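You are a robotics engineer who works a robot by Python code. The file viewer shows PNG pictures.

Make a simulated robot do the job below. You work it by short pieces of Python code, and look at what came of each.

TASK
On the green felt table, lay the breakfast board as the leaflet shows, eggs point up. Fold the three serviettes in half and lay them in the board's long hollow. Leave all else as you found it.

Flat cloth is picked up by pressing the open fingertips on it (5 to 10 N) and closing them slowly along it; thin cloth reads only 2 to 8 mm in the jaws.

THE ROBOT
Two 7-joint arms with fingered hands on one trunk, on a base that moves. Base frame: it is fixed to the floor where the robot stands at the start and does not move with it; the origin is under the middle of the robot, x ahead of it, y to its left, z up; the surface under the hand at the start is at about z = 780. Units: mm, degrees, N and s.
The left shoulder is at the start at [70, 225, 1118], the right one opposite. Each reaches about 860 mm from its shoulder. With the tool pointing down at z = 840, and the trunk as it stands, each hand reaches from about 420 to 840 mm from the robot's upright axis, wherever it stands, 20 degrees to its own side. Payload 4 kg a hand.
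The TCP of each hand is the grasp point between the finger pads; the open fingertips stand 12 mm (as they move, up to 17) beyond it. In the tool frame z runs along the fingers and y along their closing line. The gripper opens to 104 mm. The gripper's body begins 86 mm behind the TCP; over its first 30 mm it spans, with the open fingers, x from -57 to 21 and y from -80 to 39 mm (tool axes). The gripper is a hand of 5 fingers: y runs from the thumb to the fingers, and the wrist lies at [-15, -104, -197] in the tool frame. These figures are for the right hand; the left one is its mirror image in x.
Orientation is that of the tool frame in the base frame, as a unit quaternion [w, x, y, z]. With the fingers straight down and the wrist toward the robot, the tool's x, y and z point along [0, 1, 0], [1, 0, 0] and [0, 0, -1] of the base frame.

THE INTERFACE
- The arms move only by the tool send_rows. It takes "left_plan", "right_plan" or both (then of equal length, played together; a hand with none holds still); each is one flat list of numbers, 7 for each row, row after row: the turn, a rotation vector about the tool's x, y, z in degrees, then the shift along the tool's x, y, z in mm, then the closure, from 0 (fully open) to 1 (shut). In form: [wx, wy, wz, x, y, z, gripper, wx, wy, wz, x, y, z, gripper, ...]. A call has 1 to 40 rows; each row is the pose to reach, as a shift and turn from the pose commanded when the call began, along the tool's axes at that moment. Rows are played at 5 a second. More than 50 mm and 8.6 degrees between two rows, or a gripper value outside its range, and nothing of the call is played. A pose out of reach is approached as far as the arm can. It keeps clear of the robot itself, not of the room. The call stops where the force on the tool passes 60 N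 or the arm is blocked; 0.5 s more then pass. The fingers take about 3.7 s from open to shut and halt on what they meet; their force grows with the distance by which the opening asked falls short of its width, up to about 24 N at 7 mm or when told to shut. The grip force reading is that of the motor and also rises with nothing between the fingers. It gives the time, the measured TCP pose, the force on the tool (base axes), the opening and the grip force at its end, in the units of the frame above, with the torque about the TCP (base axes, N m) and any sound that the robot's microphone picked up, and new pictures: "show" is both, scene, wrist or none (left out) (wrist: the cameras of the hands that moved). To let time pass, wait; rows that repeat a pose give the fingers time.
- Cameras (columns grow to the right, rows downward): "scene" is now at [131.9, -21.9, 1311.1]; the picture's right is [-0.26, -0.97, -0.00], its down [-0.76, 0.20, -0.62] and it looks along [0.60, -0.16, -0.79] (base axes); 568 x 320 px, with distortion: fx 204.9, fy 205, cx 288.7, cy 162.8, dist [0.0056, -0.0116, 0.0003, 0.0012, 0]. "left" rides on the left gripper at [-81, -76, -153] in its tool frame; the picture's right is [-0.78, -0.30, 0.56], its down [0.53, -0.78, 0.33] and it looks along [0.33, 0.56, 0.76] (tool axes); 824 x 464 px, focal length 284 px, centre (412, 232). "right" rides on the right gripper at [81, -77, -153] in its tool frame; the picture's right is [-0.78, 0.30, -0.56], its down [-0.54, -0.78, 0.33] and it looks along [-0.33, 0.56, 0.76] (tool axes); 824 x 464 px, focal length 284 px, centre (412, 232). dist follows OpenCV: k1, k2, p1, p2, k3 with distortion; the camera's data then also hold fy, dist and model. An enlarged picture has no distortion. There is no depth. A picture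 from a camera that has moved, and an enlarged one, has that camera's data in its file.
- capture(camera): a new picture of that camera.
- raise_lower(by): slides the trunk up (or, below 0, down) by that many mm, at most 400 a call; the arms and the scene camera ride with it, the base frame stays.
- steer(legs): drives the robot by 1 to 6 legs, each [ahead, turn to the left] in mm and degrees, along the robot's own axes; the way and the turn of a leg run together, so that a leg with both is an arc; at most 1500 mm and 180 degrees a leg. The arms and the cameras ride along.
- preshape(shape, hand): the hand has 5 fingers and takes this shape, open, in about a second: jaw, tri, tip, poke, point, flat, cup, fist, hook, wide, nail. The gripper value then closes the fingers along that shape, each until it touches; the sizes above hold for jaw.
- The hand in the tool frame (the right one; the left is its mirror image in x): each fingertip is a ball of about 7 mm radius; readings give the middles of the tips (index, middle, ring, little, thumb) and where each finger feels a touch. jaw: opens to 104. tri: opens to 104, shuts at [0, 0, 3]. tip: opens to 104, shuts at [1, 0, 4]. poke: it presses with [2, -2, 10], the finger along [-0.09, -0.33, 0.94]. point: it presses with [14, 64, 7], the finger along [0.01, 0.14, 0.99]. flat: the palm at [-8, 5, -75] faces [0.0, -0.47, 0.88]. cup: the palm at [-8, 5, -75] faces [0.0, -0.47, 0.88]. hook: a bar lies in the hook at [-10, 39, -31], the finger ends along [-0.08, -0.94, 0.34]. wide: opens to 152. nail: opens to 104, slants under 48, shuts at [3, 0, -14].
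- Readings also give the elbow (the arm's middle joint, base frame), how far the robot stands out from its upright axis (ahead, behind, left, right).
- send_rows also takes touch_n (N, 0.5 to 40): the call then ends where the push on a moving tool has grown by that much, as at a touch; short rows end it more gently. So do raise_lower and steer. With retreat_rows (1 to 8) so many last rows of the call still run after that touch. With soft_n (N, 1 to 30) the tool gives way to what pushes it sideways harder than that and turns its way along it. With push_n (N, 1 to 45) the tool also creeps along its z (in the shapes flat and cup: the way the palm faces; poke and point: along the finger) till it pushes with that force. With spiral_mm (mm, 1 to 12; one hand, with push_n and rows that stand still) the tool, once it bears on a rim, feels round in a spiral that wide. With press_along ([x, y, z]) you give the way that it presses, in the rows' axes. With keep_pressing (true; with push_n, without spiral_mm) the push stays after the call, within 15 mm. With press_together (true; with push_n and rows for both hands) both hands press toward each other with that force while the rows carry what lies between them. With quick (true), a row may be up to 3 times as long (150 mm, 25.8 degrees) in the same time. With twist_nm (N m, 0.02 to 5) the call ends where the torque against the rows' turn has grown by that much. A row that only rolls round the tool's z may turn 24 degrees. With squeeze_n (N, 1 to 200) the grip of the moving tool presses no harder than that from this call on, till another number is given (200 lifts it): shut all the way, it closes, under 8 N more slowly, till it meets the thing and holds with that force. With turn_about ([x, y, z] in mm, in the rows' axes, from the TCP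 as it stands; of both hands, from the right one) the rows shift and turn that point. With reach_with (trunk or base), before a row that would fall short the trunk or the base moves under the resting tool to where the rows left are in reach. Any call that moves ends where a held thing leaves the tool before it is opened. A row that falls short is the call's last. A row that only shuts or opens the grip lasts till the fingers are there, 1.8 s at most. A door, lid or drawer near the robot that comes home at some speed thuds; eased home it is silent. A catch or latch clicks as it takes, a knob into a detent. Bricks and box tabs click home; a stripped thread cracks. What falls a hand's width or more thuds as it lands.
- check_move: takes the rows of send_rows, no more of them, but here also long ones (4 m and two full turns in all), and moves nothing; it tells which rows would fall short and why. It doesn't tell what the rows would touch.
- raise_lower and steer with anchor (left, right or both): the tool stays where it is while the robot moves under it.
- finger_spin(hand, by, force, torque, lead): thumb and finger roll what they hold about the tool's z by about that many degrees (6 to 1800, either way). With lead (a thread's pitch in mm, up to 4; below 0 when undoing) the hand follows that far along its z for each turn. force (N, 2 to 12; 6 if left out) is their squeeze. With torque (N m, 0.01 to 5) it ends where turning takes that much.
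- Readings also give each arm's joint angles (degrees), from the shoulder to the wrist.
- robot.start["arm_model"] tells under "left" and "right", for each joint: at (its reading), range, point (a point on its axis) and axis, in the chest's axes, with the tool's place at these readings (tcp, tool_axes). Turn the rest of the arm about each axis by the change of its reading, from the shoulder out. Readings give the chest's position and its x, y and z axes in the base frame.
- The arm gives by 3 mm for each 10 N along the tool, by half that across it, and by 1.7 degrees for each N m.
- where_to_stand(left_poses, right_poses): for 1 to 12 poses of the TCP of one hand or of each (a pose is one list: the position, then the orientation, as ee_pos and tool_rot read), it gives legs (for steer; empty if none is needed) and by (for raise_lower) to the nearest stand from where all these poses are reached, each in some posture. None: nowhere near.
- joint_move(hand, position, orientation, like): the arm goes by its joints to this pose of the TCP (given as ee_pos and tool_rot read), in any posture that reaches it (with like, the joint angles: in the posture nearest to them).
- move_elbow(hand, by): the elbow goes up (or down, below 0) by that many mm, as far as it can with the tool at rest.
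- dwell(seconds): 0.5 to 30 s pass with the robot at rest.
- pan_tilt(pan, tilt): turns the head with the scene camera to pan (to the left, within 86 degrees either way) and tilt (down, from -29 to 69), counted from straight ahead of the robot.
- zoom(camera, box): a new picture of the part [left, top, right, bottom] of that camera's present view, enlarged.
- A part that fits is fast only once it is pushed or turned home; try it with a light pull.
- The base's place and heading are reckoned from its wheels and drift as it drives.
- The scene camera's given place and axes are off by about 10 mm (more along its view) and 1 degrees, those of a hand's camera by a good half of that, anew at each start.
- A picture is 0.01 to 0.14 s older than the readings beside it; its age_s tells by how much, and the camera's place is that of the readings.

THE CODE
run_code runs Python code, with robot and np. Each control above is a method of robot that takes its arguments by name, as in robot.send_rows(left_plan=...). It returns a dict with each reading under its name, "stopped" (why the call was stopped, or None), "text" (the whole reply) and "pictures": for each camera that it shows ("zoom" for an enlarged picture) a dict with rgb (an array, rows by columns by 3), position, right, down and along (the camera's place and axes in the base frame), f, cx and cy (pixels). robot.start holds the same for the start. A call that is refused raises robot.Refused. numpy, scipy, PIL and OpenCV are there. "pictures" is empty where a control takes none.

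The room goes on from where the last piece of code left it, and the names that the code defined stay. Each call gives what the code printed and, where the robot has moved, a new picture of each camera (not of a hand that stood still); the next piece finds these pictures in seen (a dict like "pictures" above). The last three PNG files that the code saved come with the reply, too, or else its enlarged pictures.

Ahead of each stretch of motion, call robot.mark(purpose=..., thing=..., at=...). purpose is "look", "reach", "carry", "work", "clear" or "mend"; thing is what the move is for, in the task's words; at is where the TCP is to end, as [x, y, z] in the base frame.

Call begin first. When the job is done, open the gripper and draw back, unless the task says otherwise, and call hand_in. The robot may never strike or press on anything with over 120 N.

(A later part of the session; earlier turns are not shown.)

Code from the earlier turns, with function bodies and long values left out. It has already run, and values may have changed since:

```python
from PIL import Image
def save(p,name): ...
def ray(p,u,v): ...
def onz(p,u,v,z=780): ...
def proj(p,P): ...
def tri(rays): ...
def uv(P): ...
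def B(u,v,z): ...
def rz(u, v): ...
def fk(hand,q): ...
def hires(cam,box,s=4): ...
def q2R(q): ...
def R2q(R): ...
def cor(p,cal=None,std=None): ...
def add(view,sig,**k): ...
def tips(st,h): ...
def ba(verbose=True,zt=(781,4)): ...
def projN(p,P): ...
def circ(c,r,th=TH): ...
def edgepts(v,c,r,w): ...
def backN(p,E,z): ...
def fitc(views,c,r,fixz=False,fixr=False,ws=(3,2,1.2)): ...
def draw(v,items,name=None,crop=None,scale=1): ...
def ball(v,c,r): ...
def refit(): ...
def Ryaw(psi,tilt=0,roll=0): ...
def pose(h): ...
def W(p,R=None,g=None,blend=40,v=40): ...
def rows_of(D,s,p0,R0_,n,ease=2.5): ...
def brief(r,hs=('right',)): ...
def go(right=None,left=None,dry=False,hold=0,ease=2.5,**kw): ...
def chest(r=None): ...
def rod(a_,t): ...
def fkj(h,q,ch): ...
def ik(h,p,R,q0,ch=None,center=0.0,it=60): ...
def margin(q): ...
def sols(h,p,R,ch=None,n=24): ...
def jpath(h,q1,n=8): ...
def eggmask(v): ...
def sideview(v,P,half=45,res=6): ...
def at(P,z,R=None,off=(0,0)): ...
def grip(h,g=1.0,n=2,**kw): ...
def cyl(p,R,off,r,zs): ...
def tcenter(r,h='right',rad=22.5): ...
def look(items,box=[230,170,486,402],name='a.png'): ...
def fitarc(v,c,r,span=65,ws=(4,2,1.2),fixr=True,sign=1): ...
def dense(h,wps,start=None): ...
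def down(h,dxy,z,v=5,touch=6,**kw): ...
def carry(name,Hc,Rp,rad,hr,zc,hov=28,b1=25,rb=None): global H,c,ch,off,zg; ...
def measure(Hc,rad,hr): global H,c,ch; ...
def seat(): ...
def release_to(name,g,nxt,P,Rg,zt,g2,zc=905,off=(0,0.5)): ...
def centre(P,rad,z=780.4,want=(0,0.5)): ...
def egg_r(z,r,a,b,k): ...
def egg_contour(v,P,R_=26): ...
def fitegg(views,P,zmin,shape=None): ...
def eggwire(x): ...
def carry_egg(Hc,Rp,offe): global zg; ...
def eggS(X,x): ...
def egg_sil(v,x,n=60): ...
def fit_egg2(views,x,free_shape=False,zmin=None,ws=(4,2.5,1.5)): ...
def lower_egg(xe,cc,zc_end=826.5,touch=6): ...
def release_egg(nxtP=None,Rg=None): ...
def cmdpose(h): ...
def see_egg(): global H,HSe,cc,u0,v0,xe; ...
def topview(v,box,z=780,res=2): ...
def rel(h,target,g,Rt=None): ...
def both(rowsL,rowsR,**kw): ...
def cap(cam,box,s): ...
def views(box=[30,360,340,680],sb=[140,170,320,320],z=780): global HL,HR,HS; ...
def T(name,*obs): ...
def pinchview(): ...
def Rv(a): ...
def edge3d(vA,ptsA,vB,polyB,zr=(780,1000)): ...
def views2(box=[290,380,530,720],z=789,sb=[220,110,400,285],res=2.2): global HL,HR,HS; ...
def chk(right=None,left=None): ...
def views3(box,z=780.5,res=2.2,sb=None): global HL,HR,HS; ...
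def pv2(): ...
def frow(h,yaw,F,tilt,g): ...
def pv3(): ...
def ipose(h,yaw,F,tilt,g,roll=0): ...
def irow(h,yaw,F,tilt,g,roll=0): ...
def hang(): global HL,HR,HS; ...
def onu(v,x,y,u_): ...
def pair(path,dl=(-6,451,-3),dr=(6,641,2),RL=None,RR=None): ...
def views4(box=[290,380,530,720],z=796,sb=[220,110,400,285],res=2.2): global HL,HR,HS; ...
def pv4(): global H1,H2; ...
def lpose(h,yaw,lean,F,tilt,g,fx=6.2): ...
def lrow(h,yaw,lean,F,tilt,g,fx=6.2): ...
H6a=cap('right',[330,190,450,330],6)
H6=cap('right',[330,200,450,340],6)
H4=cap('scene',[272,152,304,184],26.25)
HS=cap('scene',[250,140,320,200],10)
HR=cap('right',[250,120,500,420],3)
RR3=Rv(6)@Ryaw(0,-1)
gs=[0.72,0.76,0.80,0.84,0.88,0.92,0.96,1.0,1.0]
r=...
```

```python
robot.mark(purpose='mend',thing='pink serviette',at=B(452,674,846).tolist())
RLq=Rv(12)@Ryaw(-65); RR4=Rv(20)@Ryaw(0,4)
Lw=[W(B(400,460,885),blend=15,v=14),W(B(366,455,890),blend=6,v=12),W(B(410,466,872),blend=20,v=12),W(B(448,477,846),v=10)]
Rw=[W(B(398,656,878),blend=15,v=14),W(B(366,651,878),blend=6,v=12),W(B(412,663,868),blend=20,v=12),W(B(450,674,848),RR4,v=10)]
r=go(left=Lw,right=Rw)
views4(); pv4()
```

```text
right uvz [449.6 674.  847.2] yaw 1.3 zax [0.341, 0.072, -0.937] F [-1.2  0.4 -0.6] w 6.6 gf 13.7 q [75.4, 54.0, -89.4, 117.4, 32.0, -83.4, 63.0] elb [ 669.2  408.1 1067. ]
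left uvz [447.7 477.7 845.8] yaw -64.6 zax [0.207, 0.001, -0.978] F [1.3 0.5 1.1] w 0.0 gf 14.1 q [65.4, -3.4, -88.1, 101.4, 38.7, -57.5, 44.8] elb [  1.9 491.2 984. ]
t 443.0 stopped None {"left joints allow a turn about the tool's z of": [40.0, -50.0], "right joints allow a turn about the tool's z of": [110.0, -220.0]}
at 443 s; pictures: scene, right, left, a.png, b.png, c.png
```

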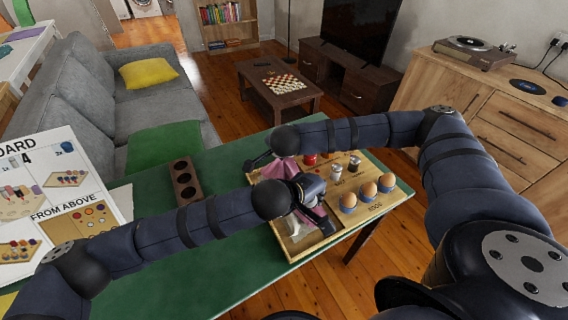

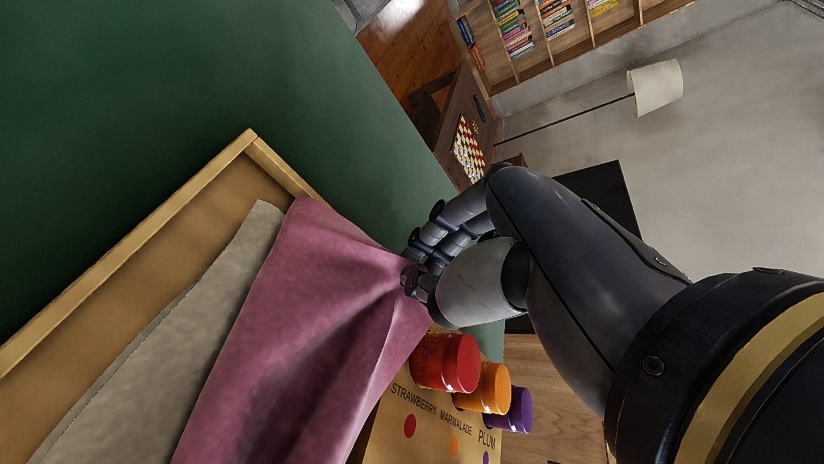

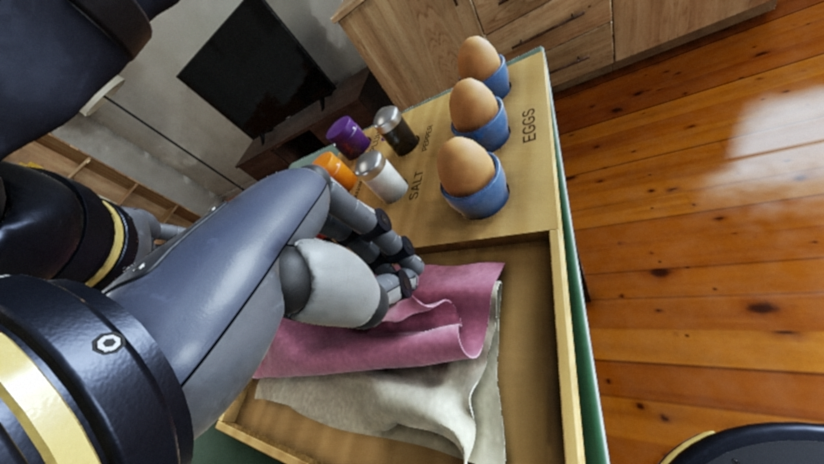

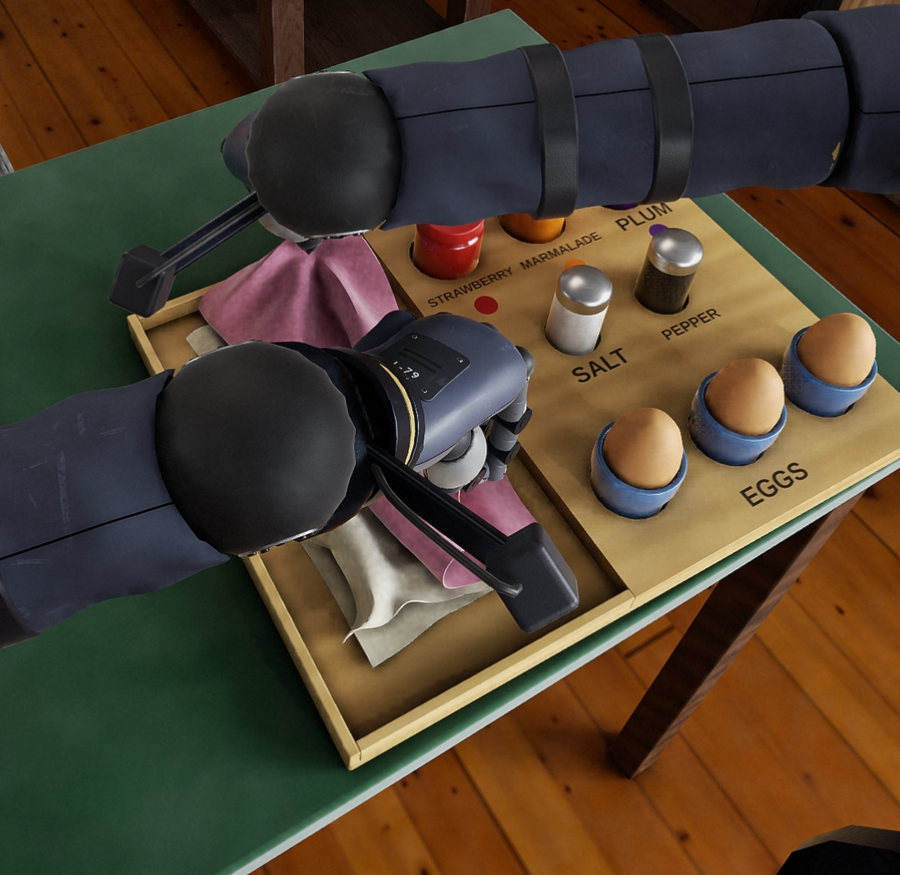

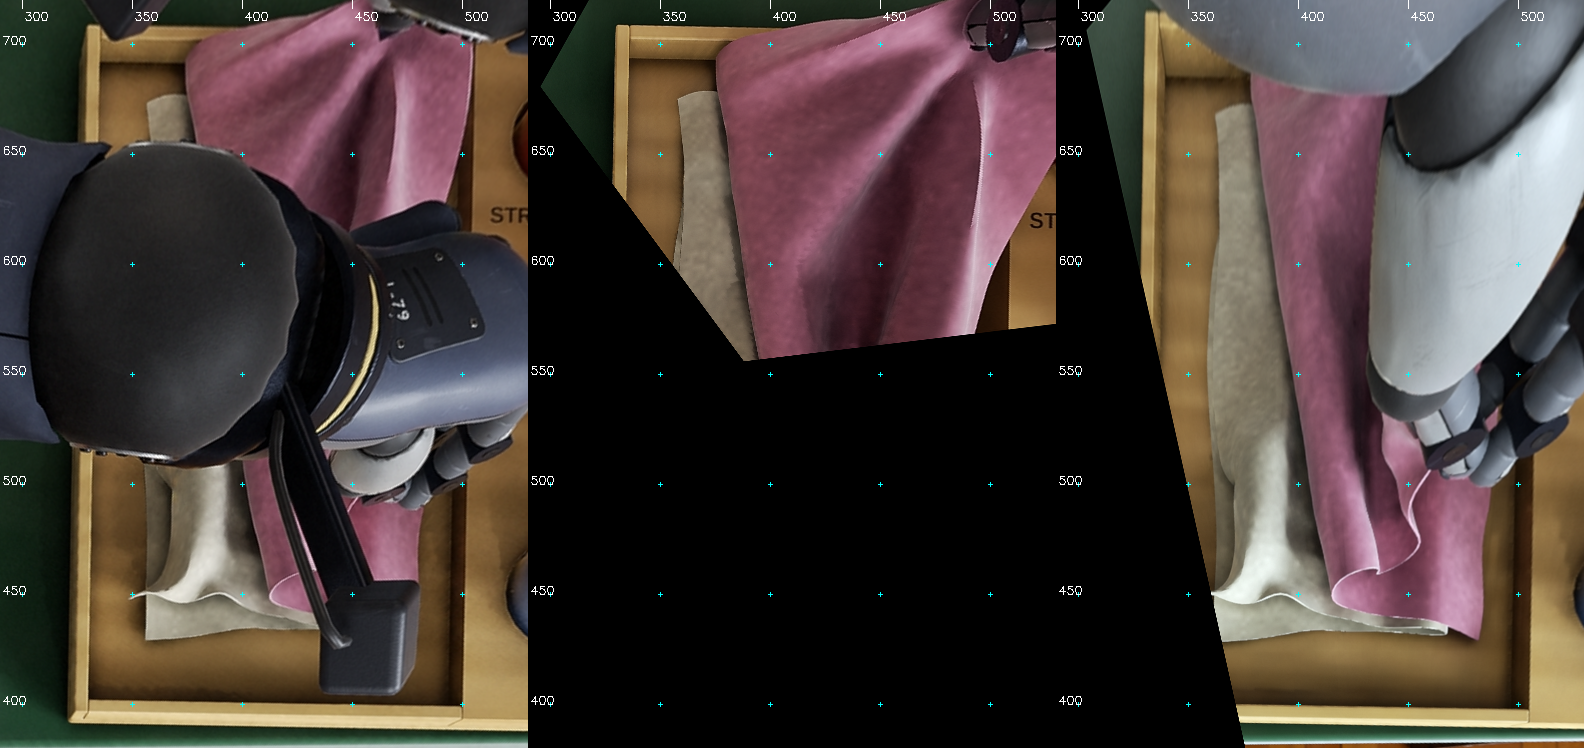

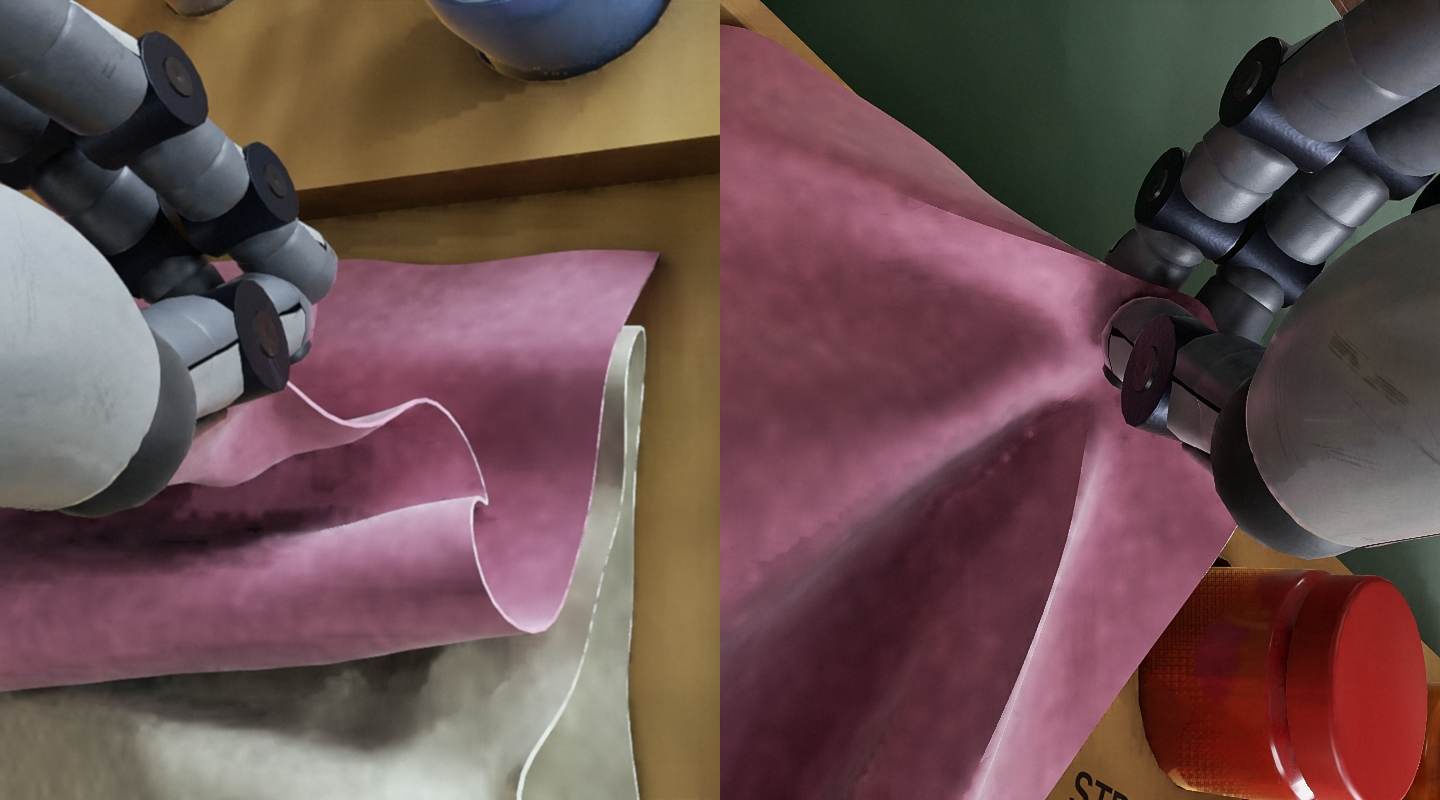

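```python
robot.mark(purpose='mend',thing='pink serviette',at=B(455,634,809).tolist())
RR4=Rv(16)@Ryaw(0,8)
Lw=[W(B(415,460,882),blend=15,v=14),W(B(362,444,890),blend=6,v=12),W(B(405,450,874),blend=20,v=12),W(B(440,457,848),blend=8,v=10),W(B(466,442,814),v=9)]
Rw=[W(B(412,654,876),Rv(12)@Ryaw(0),blend=15,v=14),W(B(362,638,878),blend=6,v=12),W(B(405,643,870),blend=20,v=12),W(B(441,651,852),RR4,blend=8,v=10),W(B(455,634,810),RR4,v=9)]
r=go(left=Lw,right=Rw)
views4(); pv4()
```

```text
right uvz [454.9 634.3 809.9] yaw 2.2 zax [0.273, 0.136, -0.952] F [-0.1  0.7 -1. ] w 6.6 gf 14.2 q [69.2, 60.7, -92.8, 125.3, 21.3, -77.7, 71.4] elb [ 693.3  372.1 1054. ]
left uvz [465.6 442.3 814.5] yaw -64.6 zax [0.209, 0.002, -0.978] F [ 0.3  1.5 -0.2] w 0.0 gf 14.2 q [61.0, -7.0, -92.1, 100.7, 31.2, -58.3, 49.4] elb [ 23.3 477.3 960. ]
t 448.3 stopped None {"left joints allow a turn about the tool's z of": [30.0, -30.0], "right joints allow a turn about the tool's z of": [90.0, -240.0]}
at 448 s; pictures: scene, right, left, a.png, b.png, c.png
```

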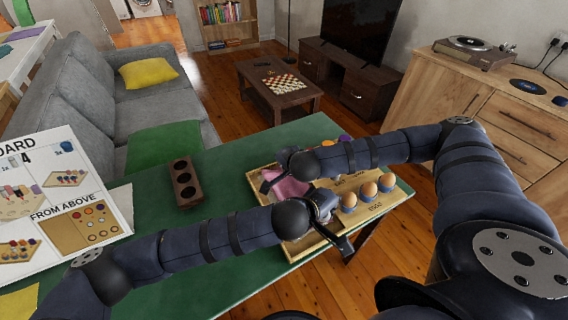

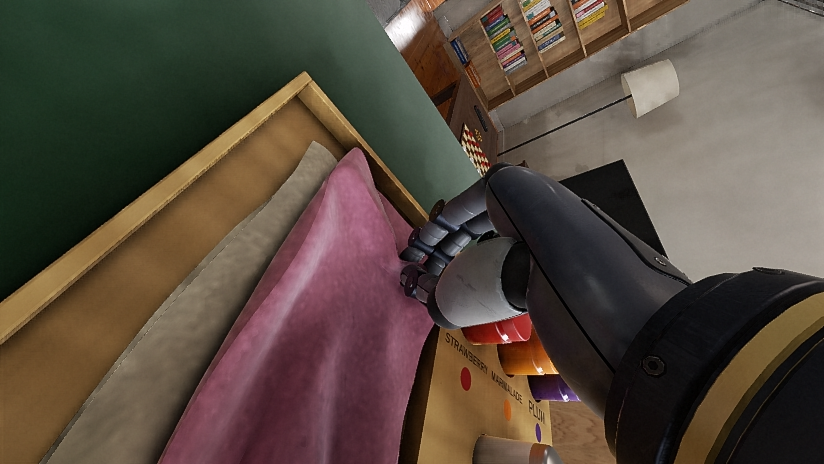

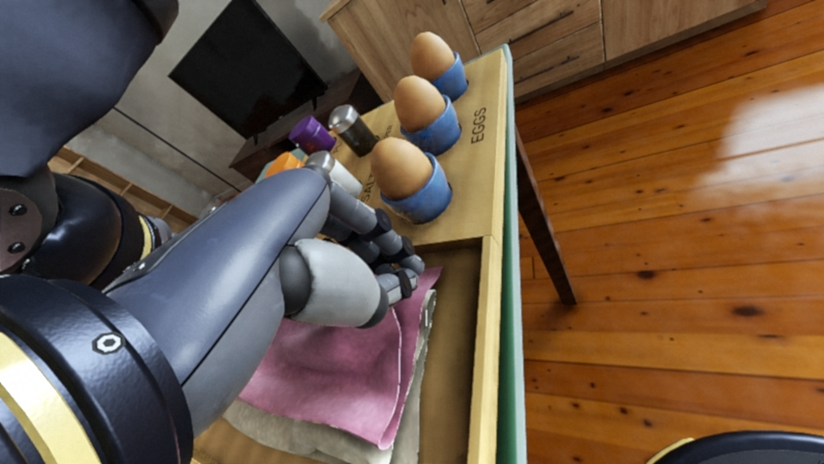

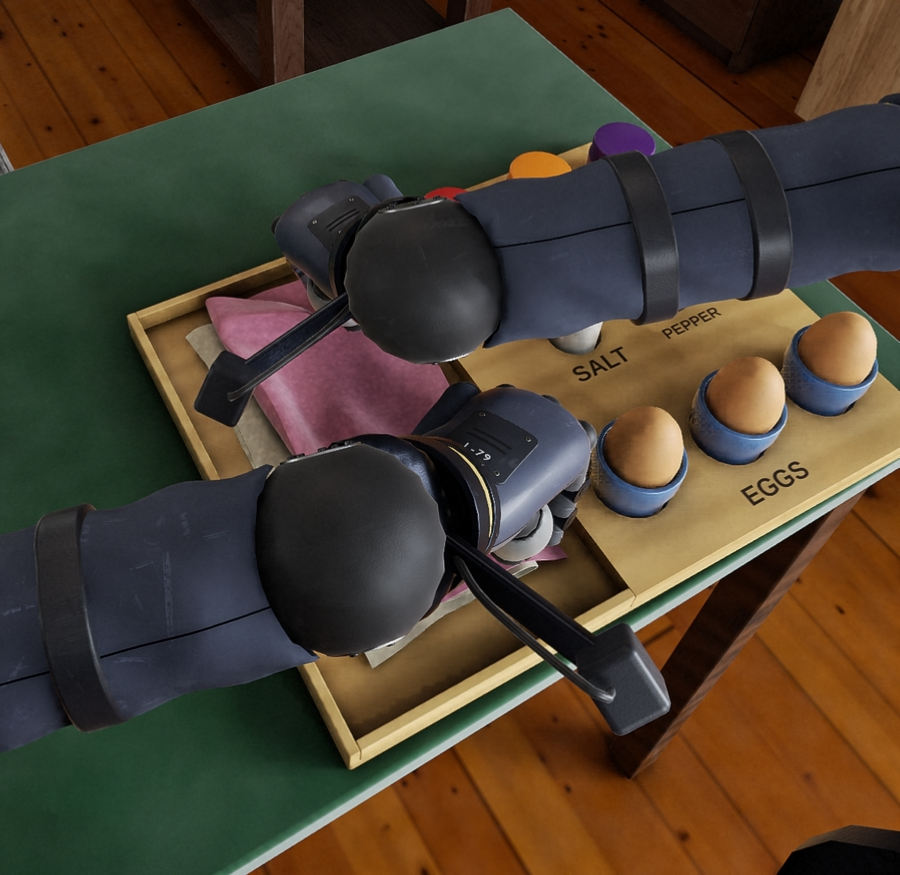

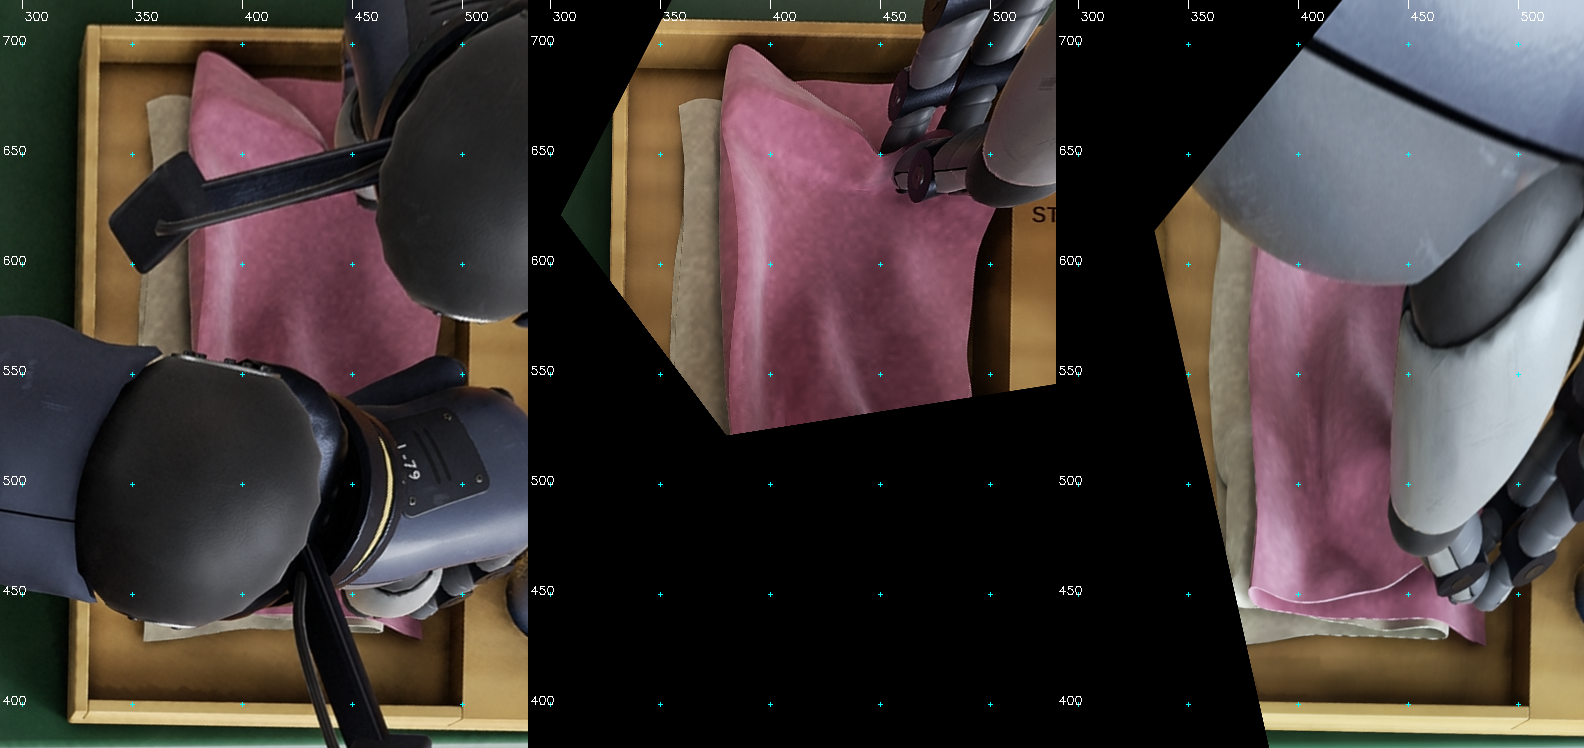

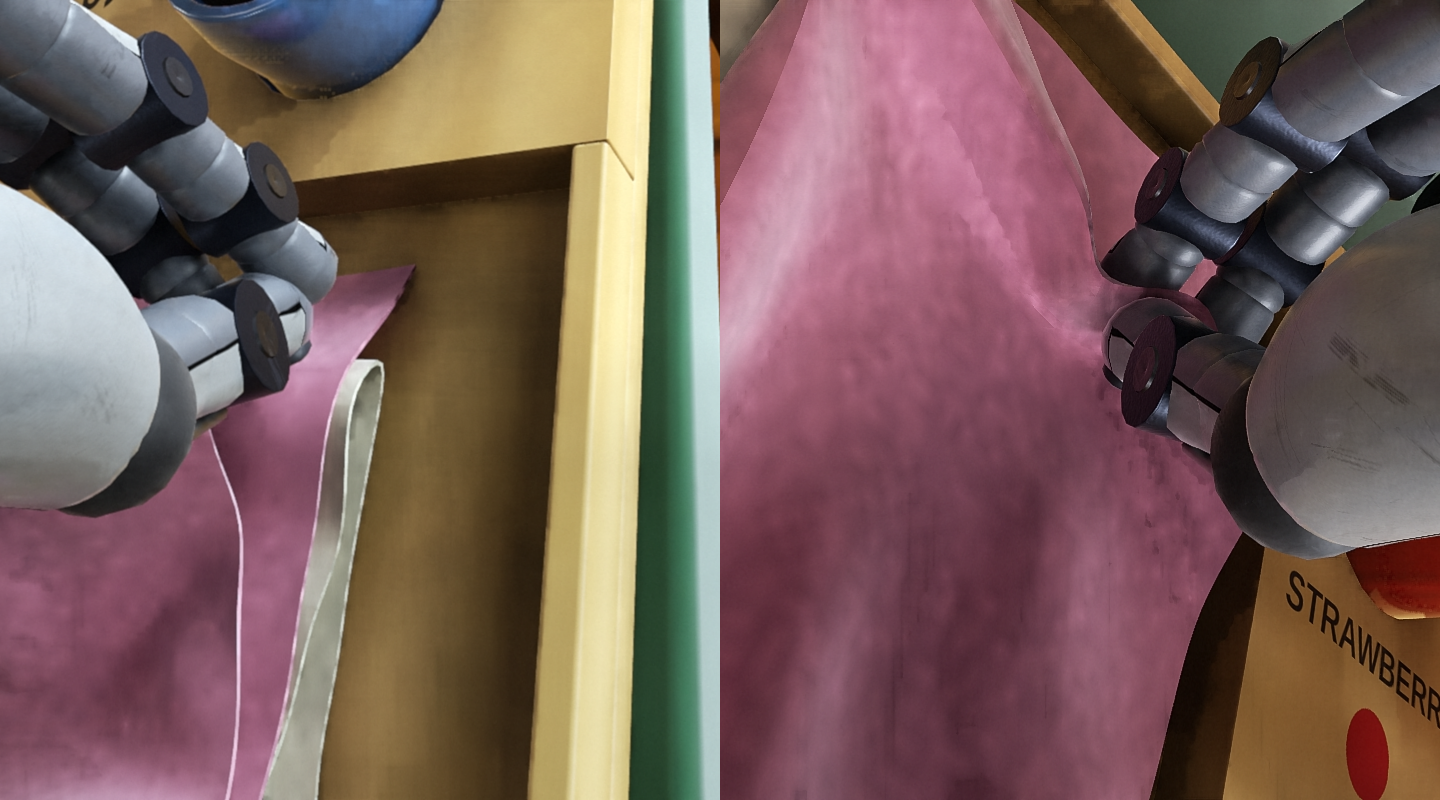

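```python
CP={h:cmdpose(h) for h in ('left','right')}
rowsR=[rel('right',B(*p),g,Rv(16)@Ryaw(0,t)) for p,g,t in [((455,636,809),0.94,8),((455,640,809),0.86,6),((455,644,811),0.78,4),((455,647,818),0.72,2),((455,650,830),0.72,0),((455,652,840),0.72,0)]]
r=both(None,rowsR)
views4(); pv4()
```

```text
left uvz [465.6 442.2 814.5] yaw -64.6 zax [0.209, 0.002, -0.978] F [0.2 0.7 0.2] w 0.0 gf 14.4 q [61.0, -7.0, -92.1, 100.6, 31.2, -58.3, 49.4] elb [ 23.3 477.3 960. ]
right uvz [454.2 651.9 839.3] yaw -0.1 zax [0.277, -0.001, -0.961] F [ 0.4  0.7 -1.3] w 29.0 gf 0.1 q [74.9, 57.3, -88.4, 119.5, 37.3, -81.9, 63.4] elb [ 681.3  393.8 1068. ]
t 449.8 stopped None {"right joints allow a turn about the tool's z of": [110.0, -220.0]}
left [[-6.2, 7.0, 4.3], [10.6, 5.4, 2.1], [28.0, 0.4, 0.1], [43.9, 3.5, -12.8], [0.4, -0.3, 0.7]]
right [[5.7, 21.3, 3.8], [-11.4, 22.0, 4.4], [-27.5, 22.2, 0.0], [-42.3, 24.5, -12.1], [0.0, -22.7, 3.3]]
at 450 s; pictures: scene, right, a.png, b.png, c.png
```

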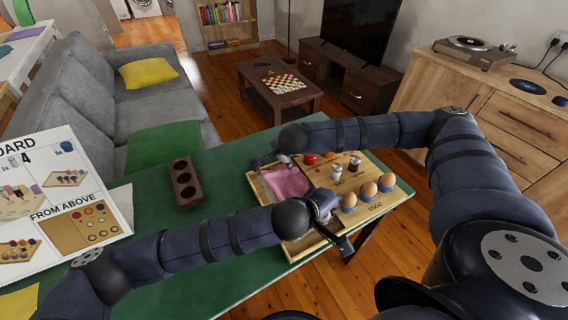

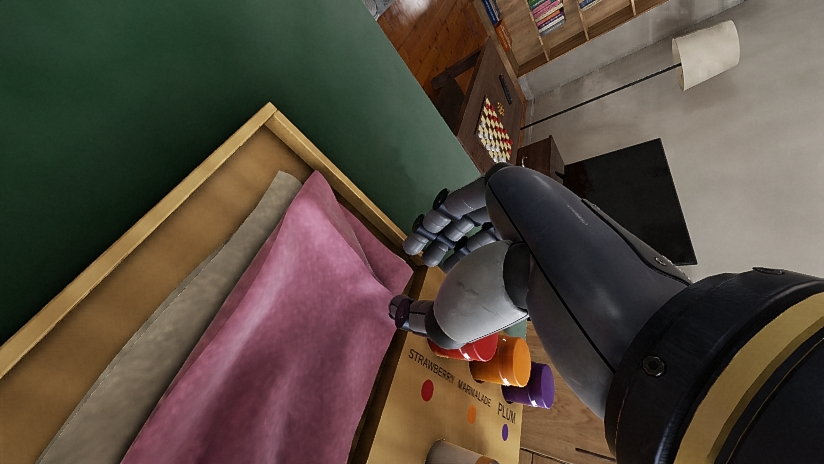

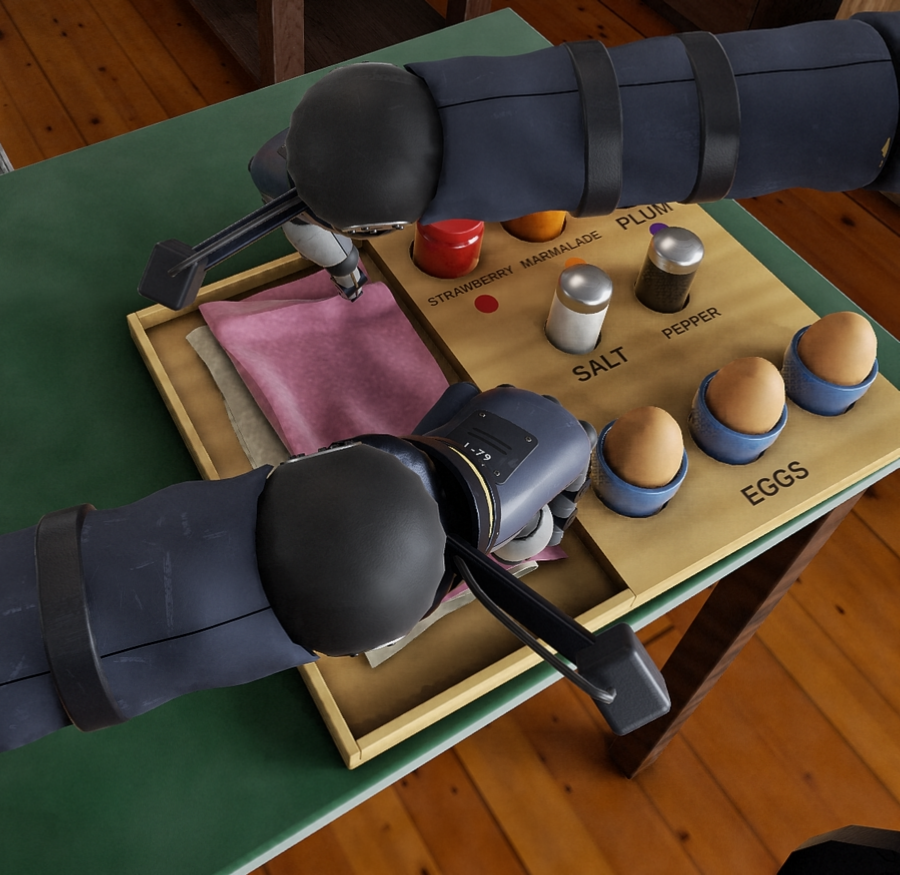

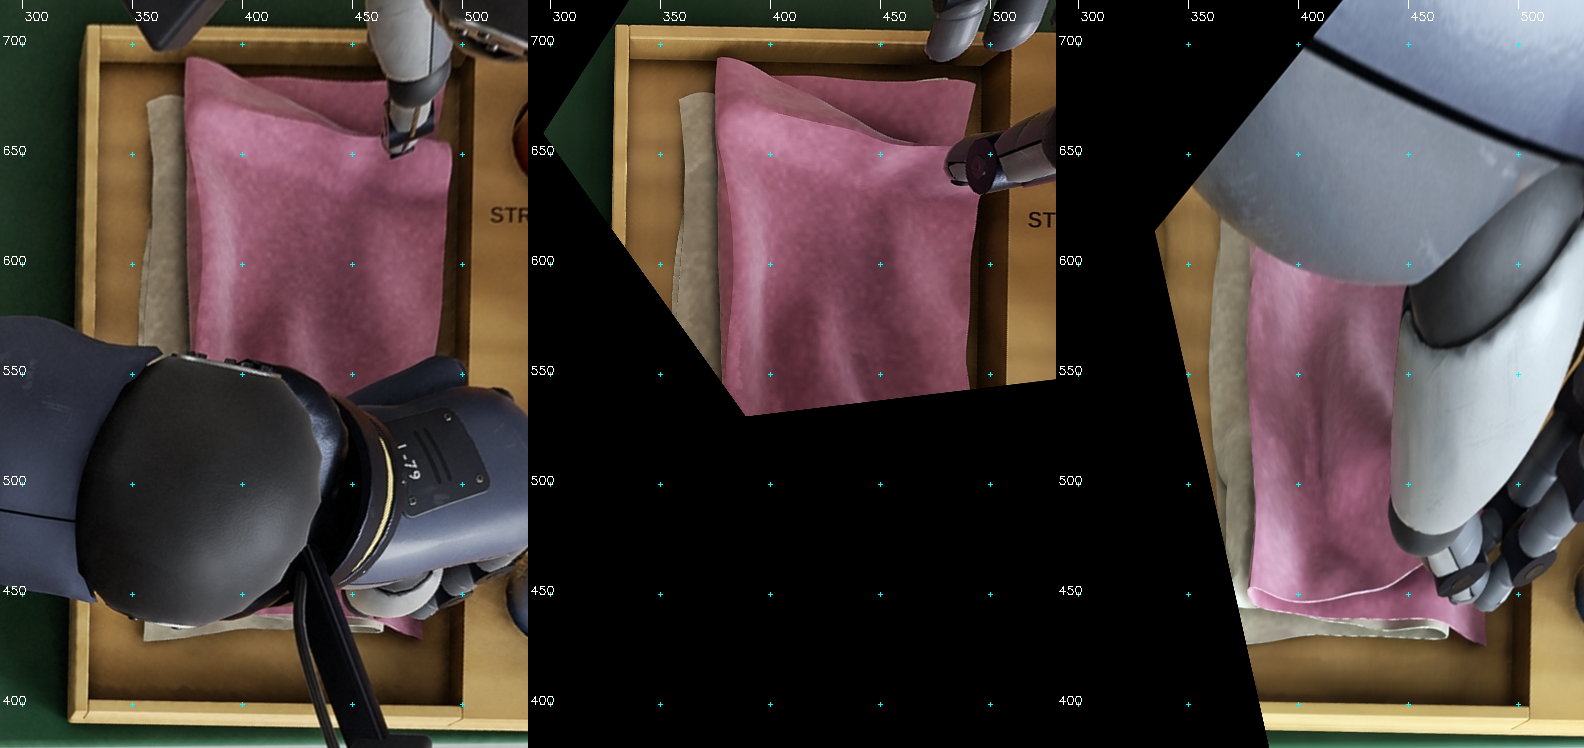

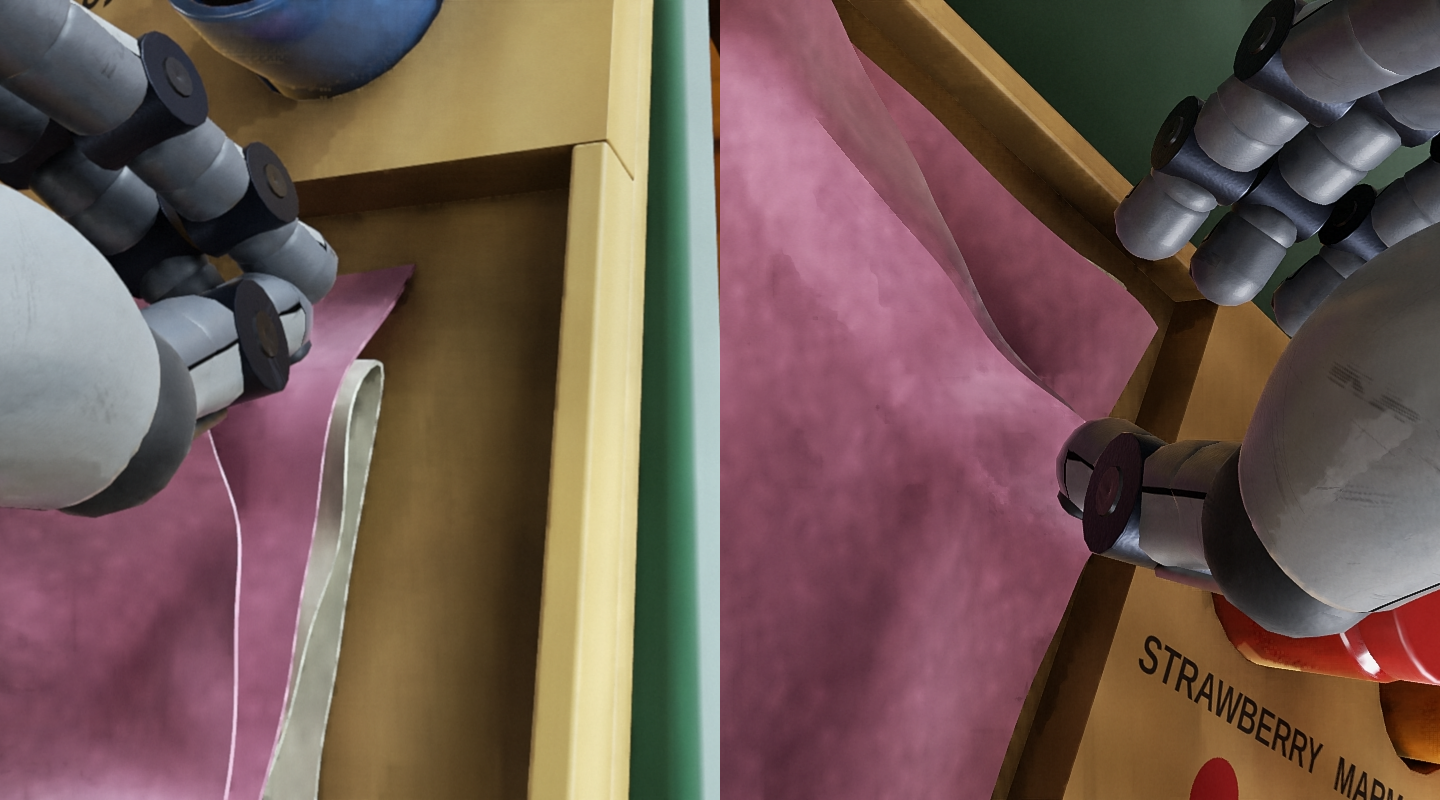

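```python
robot.mark(purpose='mend',thing='pink serviette far edge',at=B(478,580,805).tolist())
HR0=cap('right',[150,100,620,464],2)
p,R=lpose('right',0,10,(472,622,808),-3,0.6)
r=go(right=[W(p+np.array([0,0,16]),R,0.62,blend=10,v=14),W(p,R,0.6,v=12)])
CP={h:cmdpose(h) for h in ('left','right')}
seq=[(472,622,802),(472,622,799),(472,618,799),(472,613,799),(472,608,799),(472,604,799)]
r=both(None,[lrow('right',0,10,F,-3,0.6) for F in seq])
HR=cap('right',[150,60,620,464],2)
Image.fromarray(np.hstack([topview(v,[340,540,520,720],z=794,res=4) for v in (HR0,HR)])).save('b.png')
H2=cap('right',[304,130,504,350],4); save(H2,'a.png')
print([uv(t) for t in tips(r,'right')])
```

```text
right uvz [477.2 594.9 813.9] yaw -0.6 zax [0.173, -0.05, -0.984] F [ 0.2 -0.1 -1.4] w 40.6 gf 0.2 q [70.5, 68.4, -89.6, 127.4, 37.6, -74.0, 66.6] elb [ 715.   337.6 1073. ]
t 452.1 stopped None {"right joints allow a turn about the tool's z of": [100.0, -230.0]}
left uvz [465.4 442.2 814.6] yaw -64.6 zax [0.209, 0.002, -0.978] F [0.3 1.1 1.2] w 0.0 gf 13.5 q [60.8, -7.0, -92.3, 100.5, 31.1, -58.1, 49.4] elb [ 22.3 477.  961. ]
right uvz [476.6 577.9 806.7] yaw -0.6 zax [0.176, -0.043, -0.983] F [-1.1  2.8  1.9] w 41.0 gf 0.0 q [68.4, 69.9, -90.2, 130.3, 34.4, -74.2, 68.8] elb [ 718.3  329.1 1071. ]
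t 453.6 stopped None {'right_touch': [None, None, [-24.8, 29.1, 8.1], None, None], "right joints allow a turn about the tool's z of": [100.0, -230.0]}
left [[-6.2, 7.0, 4.3], [10.6, 5.4, 2.1], [28.0, 0.4, 0.1], [43.9, 3.5, -12.8], [0.4, -0.3, 0.7]]
right [[6.3, 28.4, 3.8], [-10.9, 27.5, 4.1], [-27.4, 29.1, -0.1], [-42.1, 30.2, -12.4], [-0.5, -27.9, 2.9]]
[array([471.3, 606.2, 800.7]), array([488.3, 605.2, 803.4]), array([503.8, 607. , 810.4]), array([516.1, 608.5, 825.1]), array([477.3, 549.9, 805.1])]
at 454 s; pictures: scene, right, b.png, a.png
```

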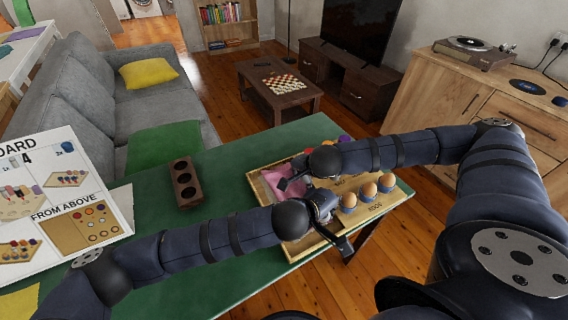

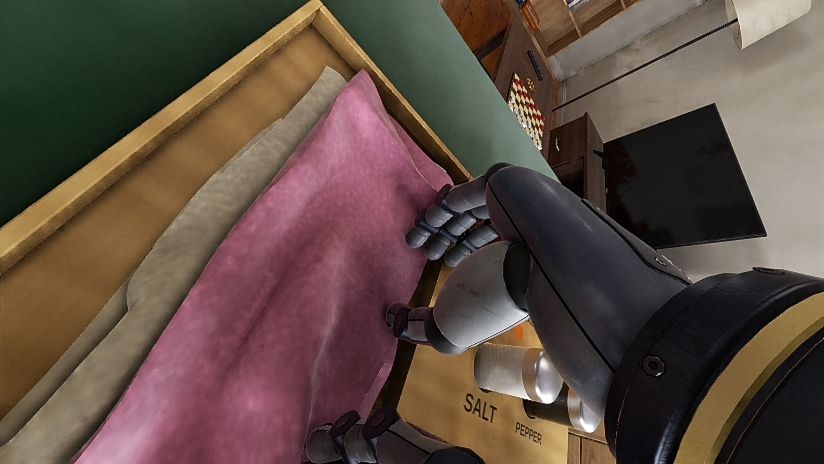

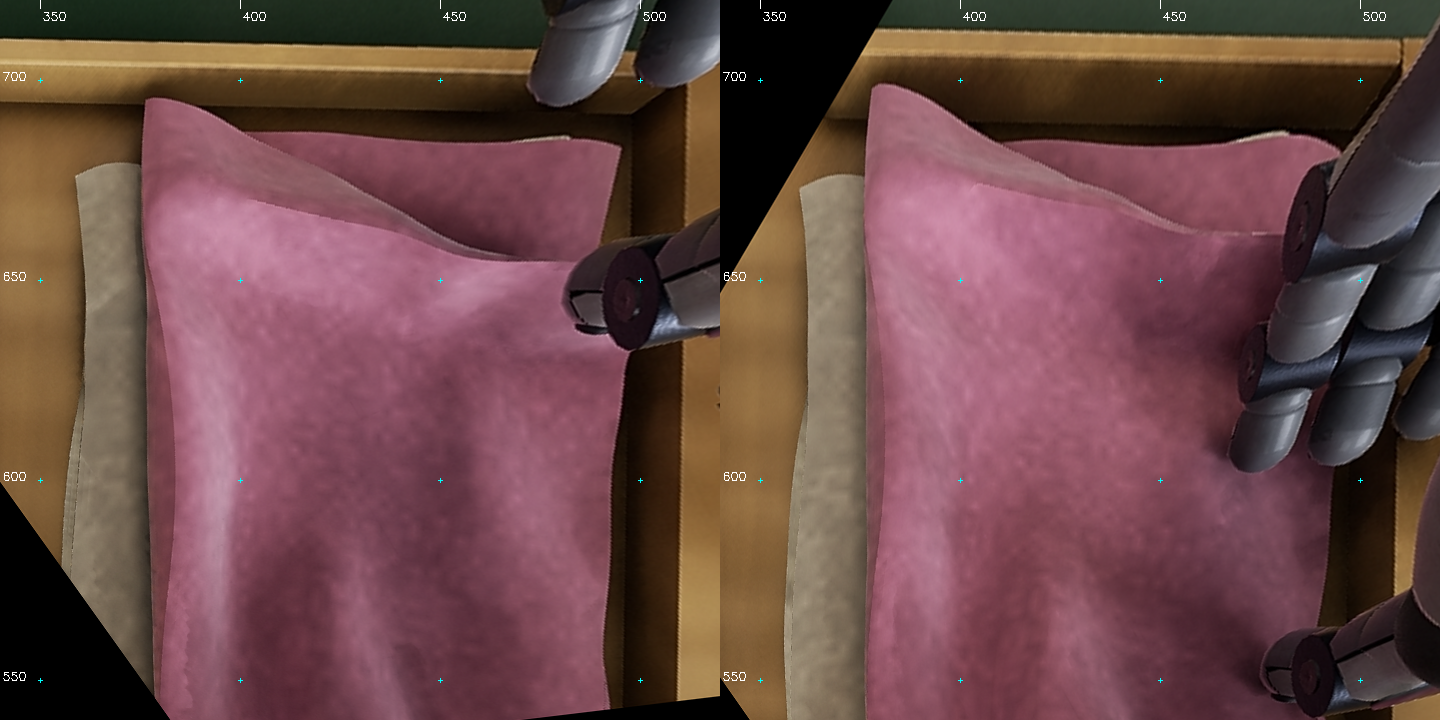

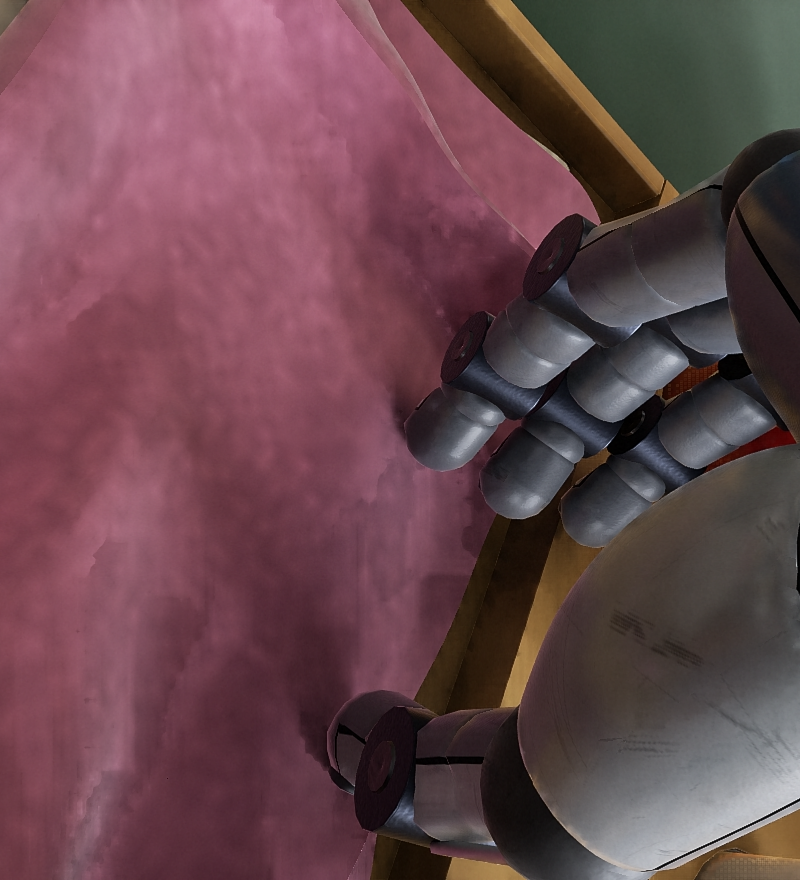

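```python
CP={h:cmdpose(h) for h in ('left','right')}
HR0=HR
seq=[((471,608,805),13),((470,616,805),17),((470,622,802),20),((470,622,798),20),((470,618,797.8),20),((470,613,797.8),20),((470,608,797.8),20),((470,604,797.8),20)]
r=both(None,[lrow('right',0,ln,F,-3,0.6) for F,ln in seq])
HR=cap('right',[150,40,620,464],2)
Image.fromarray(np.hstack([topview(v,[340,540,520,720],z=794,res=4) for v in (HR0,HR)])).save('b.png')
H2=cap('right',[304,130,504,350],4); save(H2,'a.png')
print([uv(t) for t in tips(r,'right')])
```

```text
left uvz [465.6 442.2 814.5] yaw -64.6 zax [0.209, 0.002, -0.978] F [0.3 1.2 1.3] w 0.0 gf 13.9 q [60.8, -7.0, -92.3, 100.5, 31.1, -58.1, 49.4] elb [ 22.3 477.  961. ]
right uvz [474.7 576.5 805. ] yaw -0.8 zax [0.34, -0.049, -0.939] F [ 1.3  0.7 -0.6] w 41.1 gf 0.0 q [68.5, 63.0, -91.7, 130.2, 30.3, -86.9, 68.3] elb [ 700.3  361.6 1058. ]
t 455.7 stopped None {"right joints allow a turn about the tool's z of": [10.0, -240.0]}
left [[-6.2, 7.0, 4.3], [10.6, 5.4, 2.1], [28.0, 0.4, 0.1], [43.9, 3.5, -12.8], [0.4, -0.3, 0.7]]
right [[5.2, 27.5, 3.4], [-10.9, 27.5, 4.1], [-26.8, 27.7, 0.0], [-42.1, 30.2, -12.4], [-0.5, -27.9, 2.9]]
[array([471.3, 603.8, 798.7]), array([486.7, 603.8, 803.6]), array([500.3, 604.2, 812.8]), array([510.5, 607.4, 829.6]), array([475.7, 548.5, 803.8])]
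at 456 s; pictures: scene, right, b.png, a.png
```

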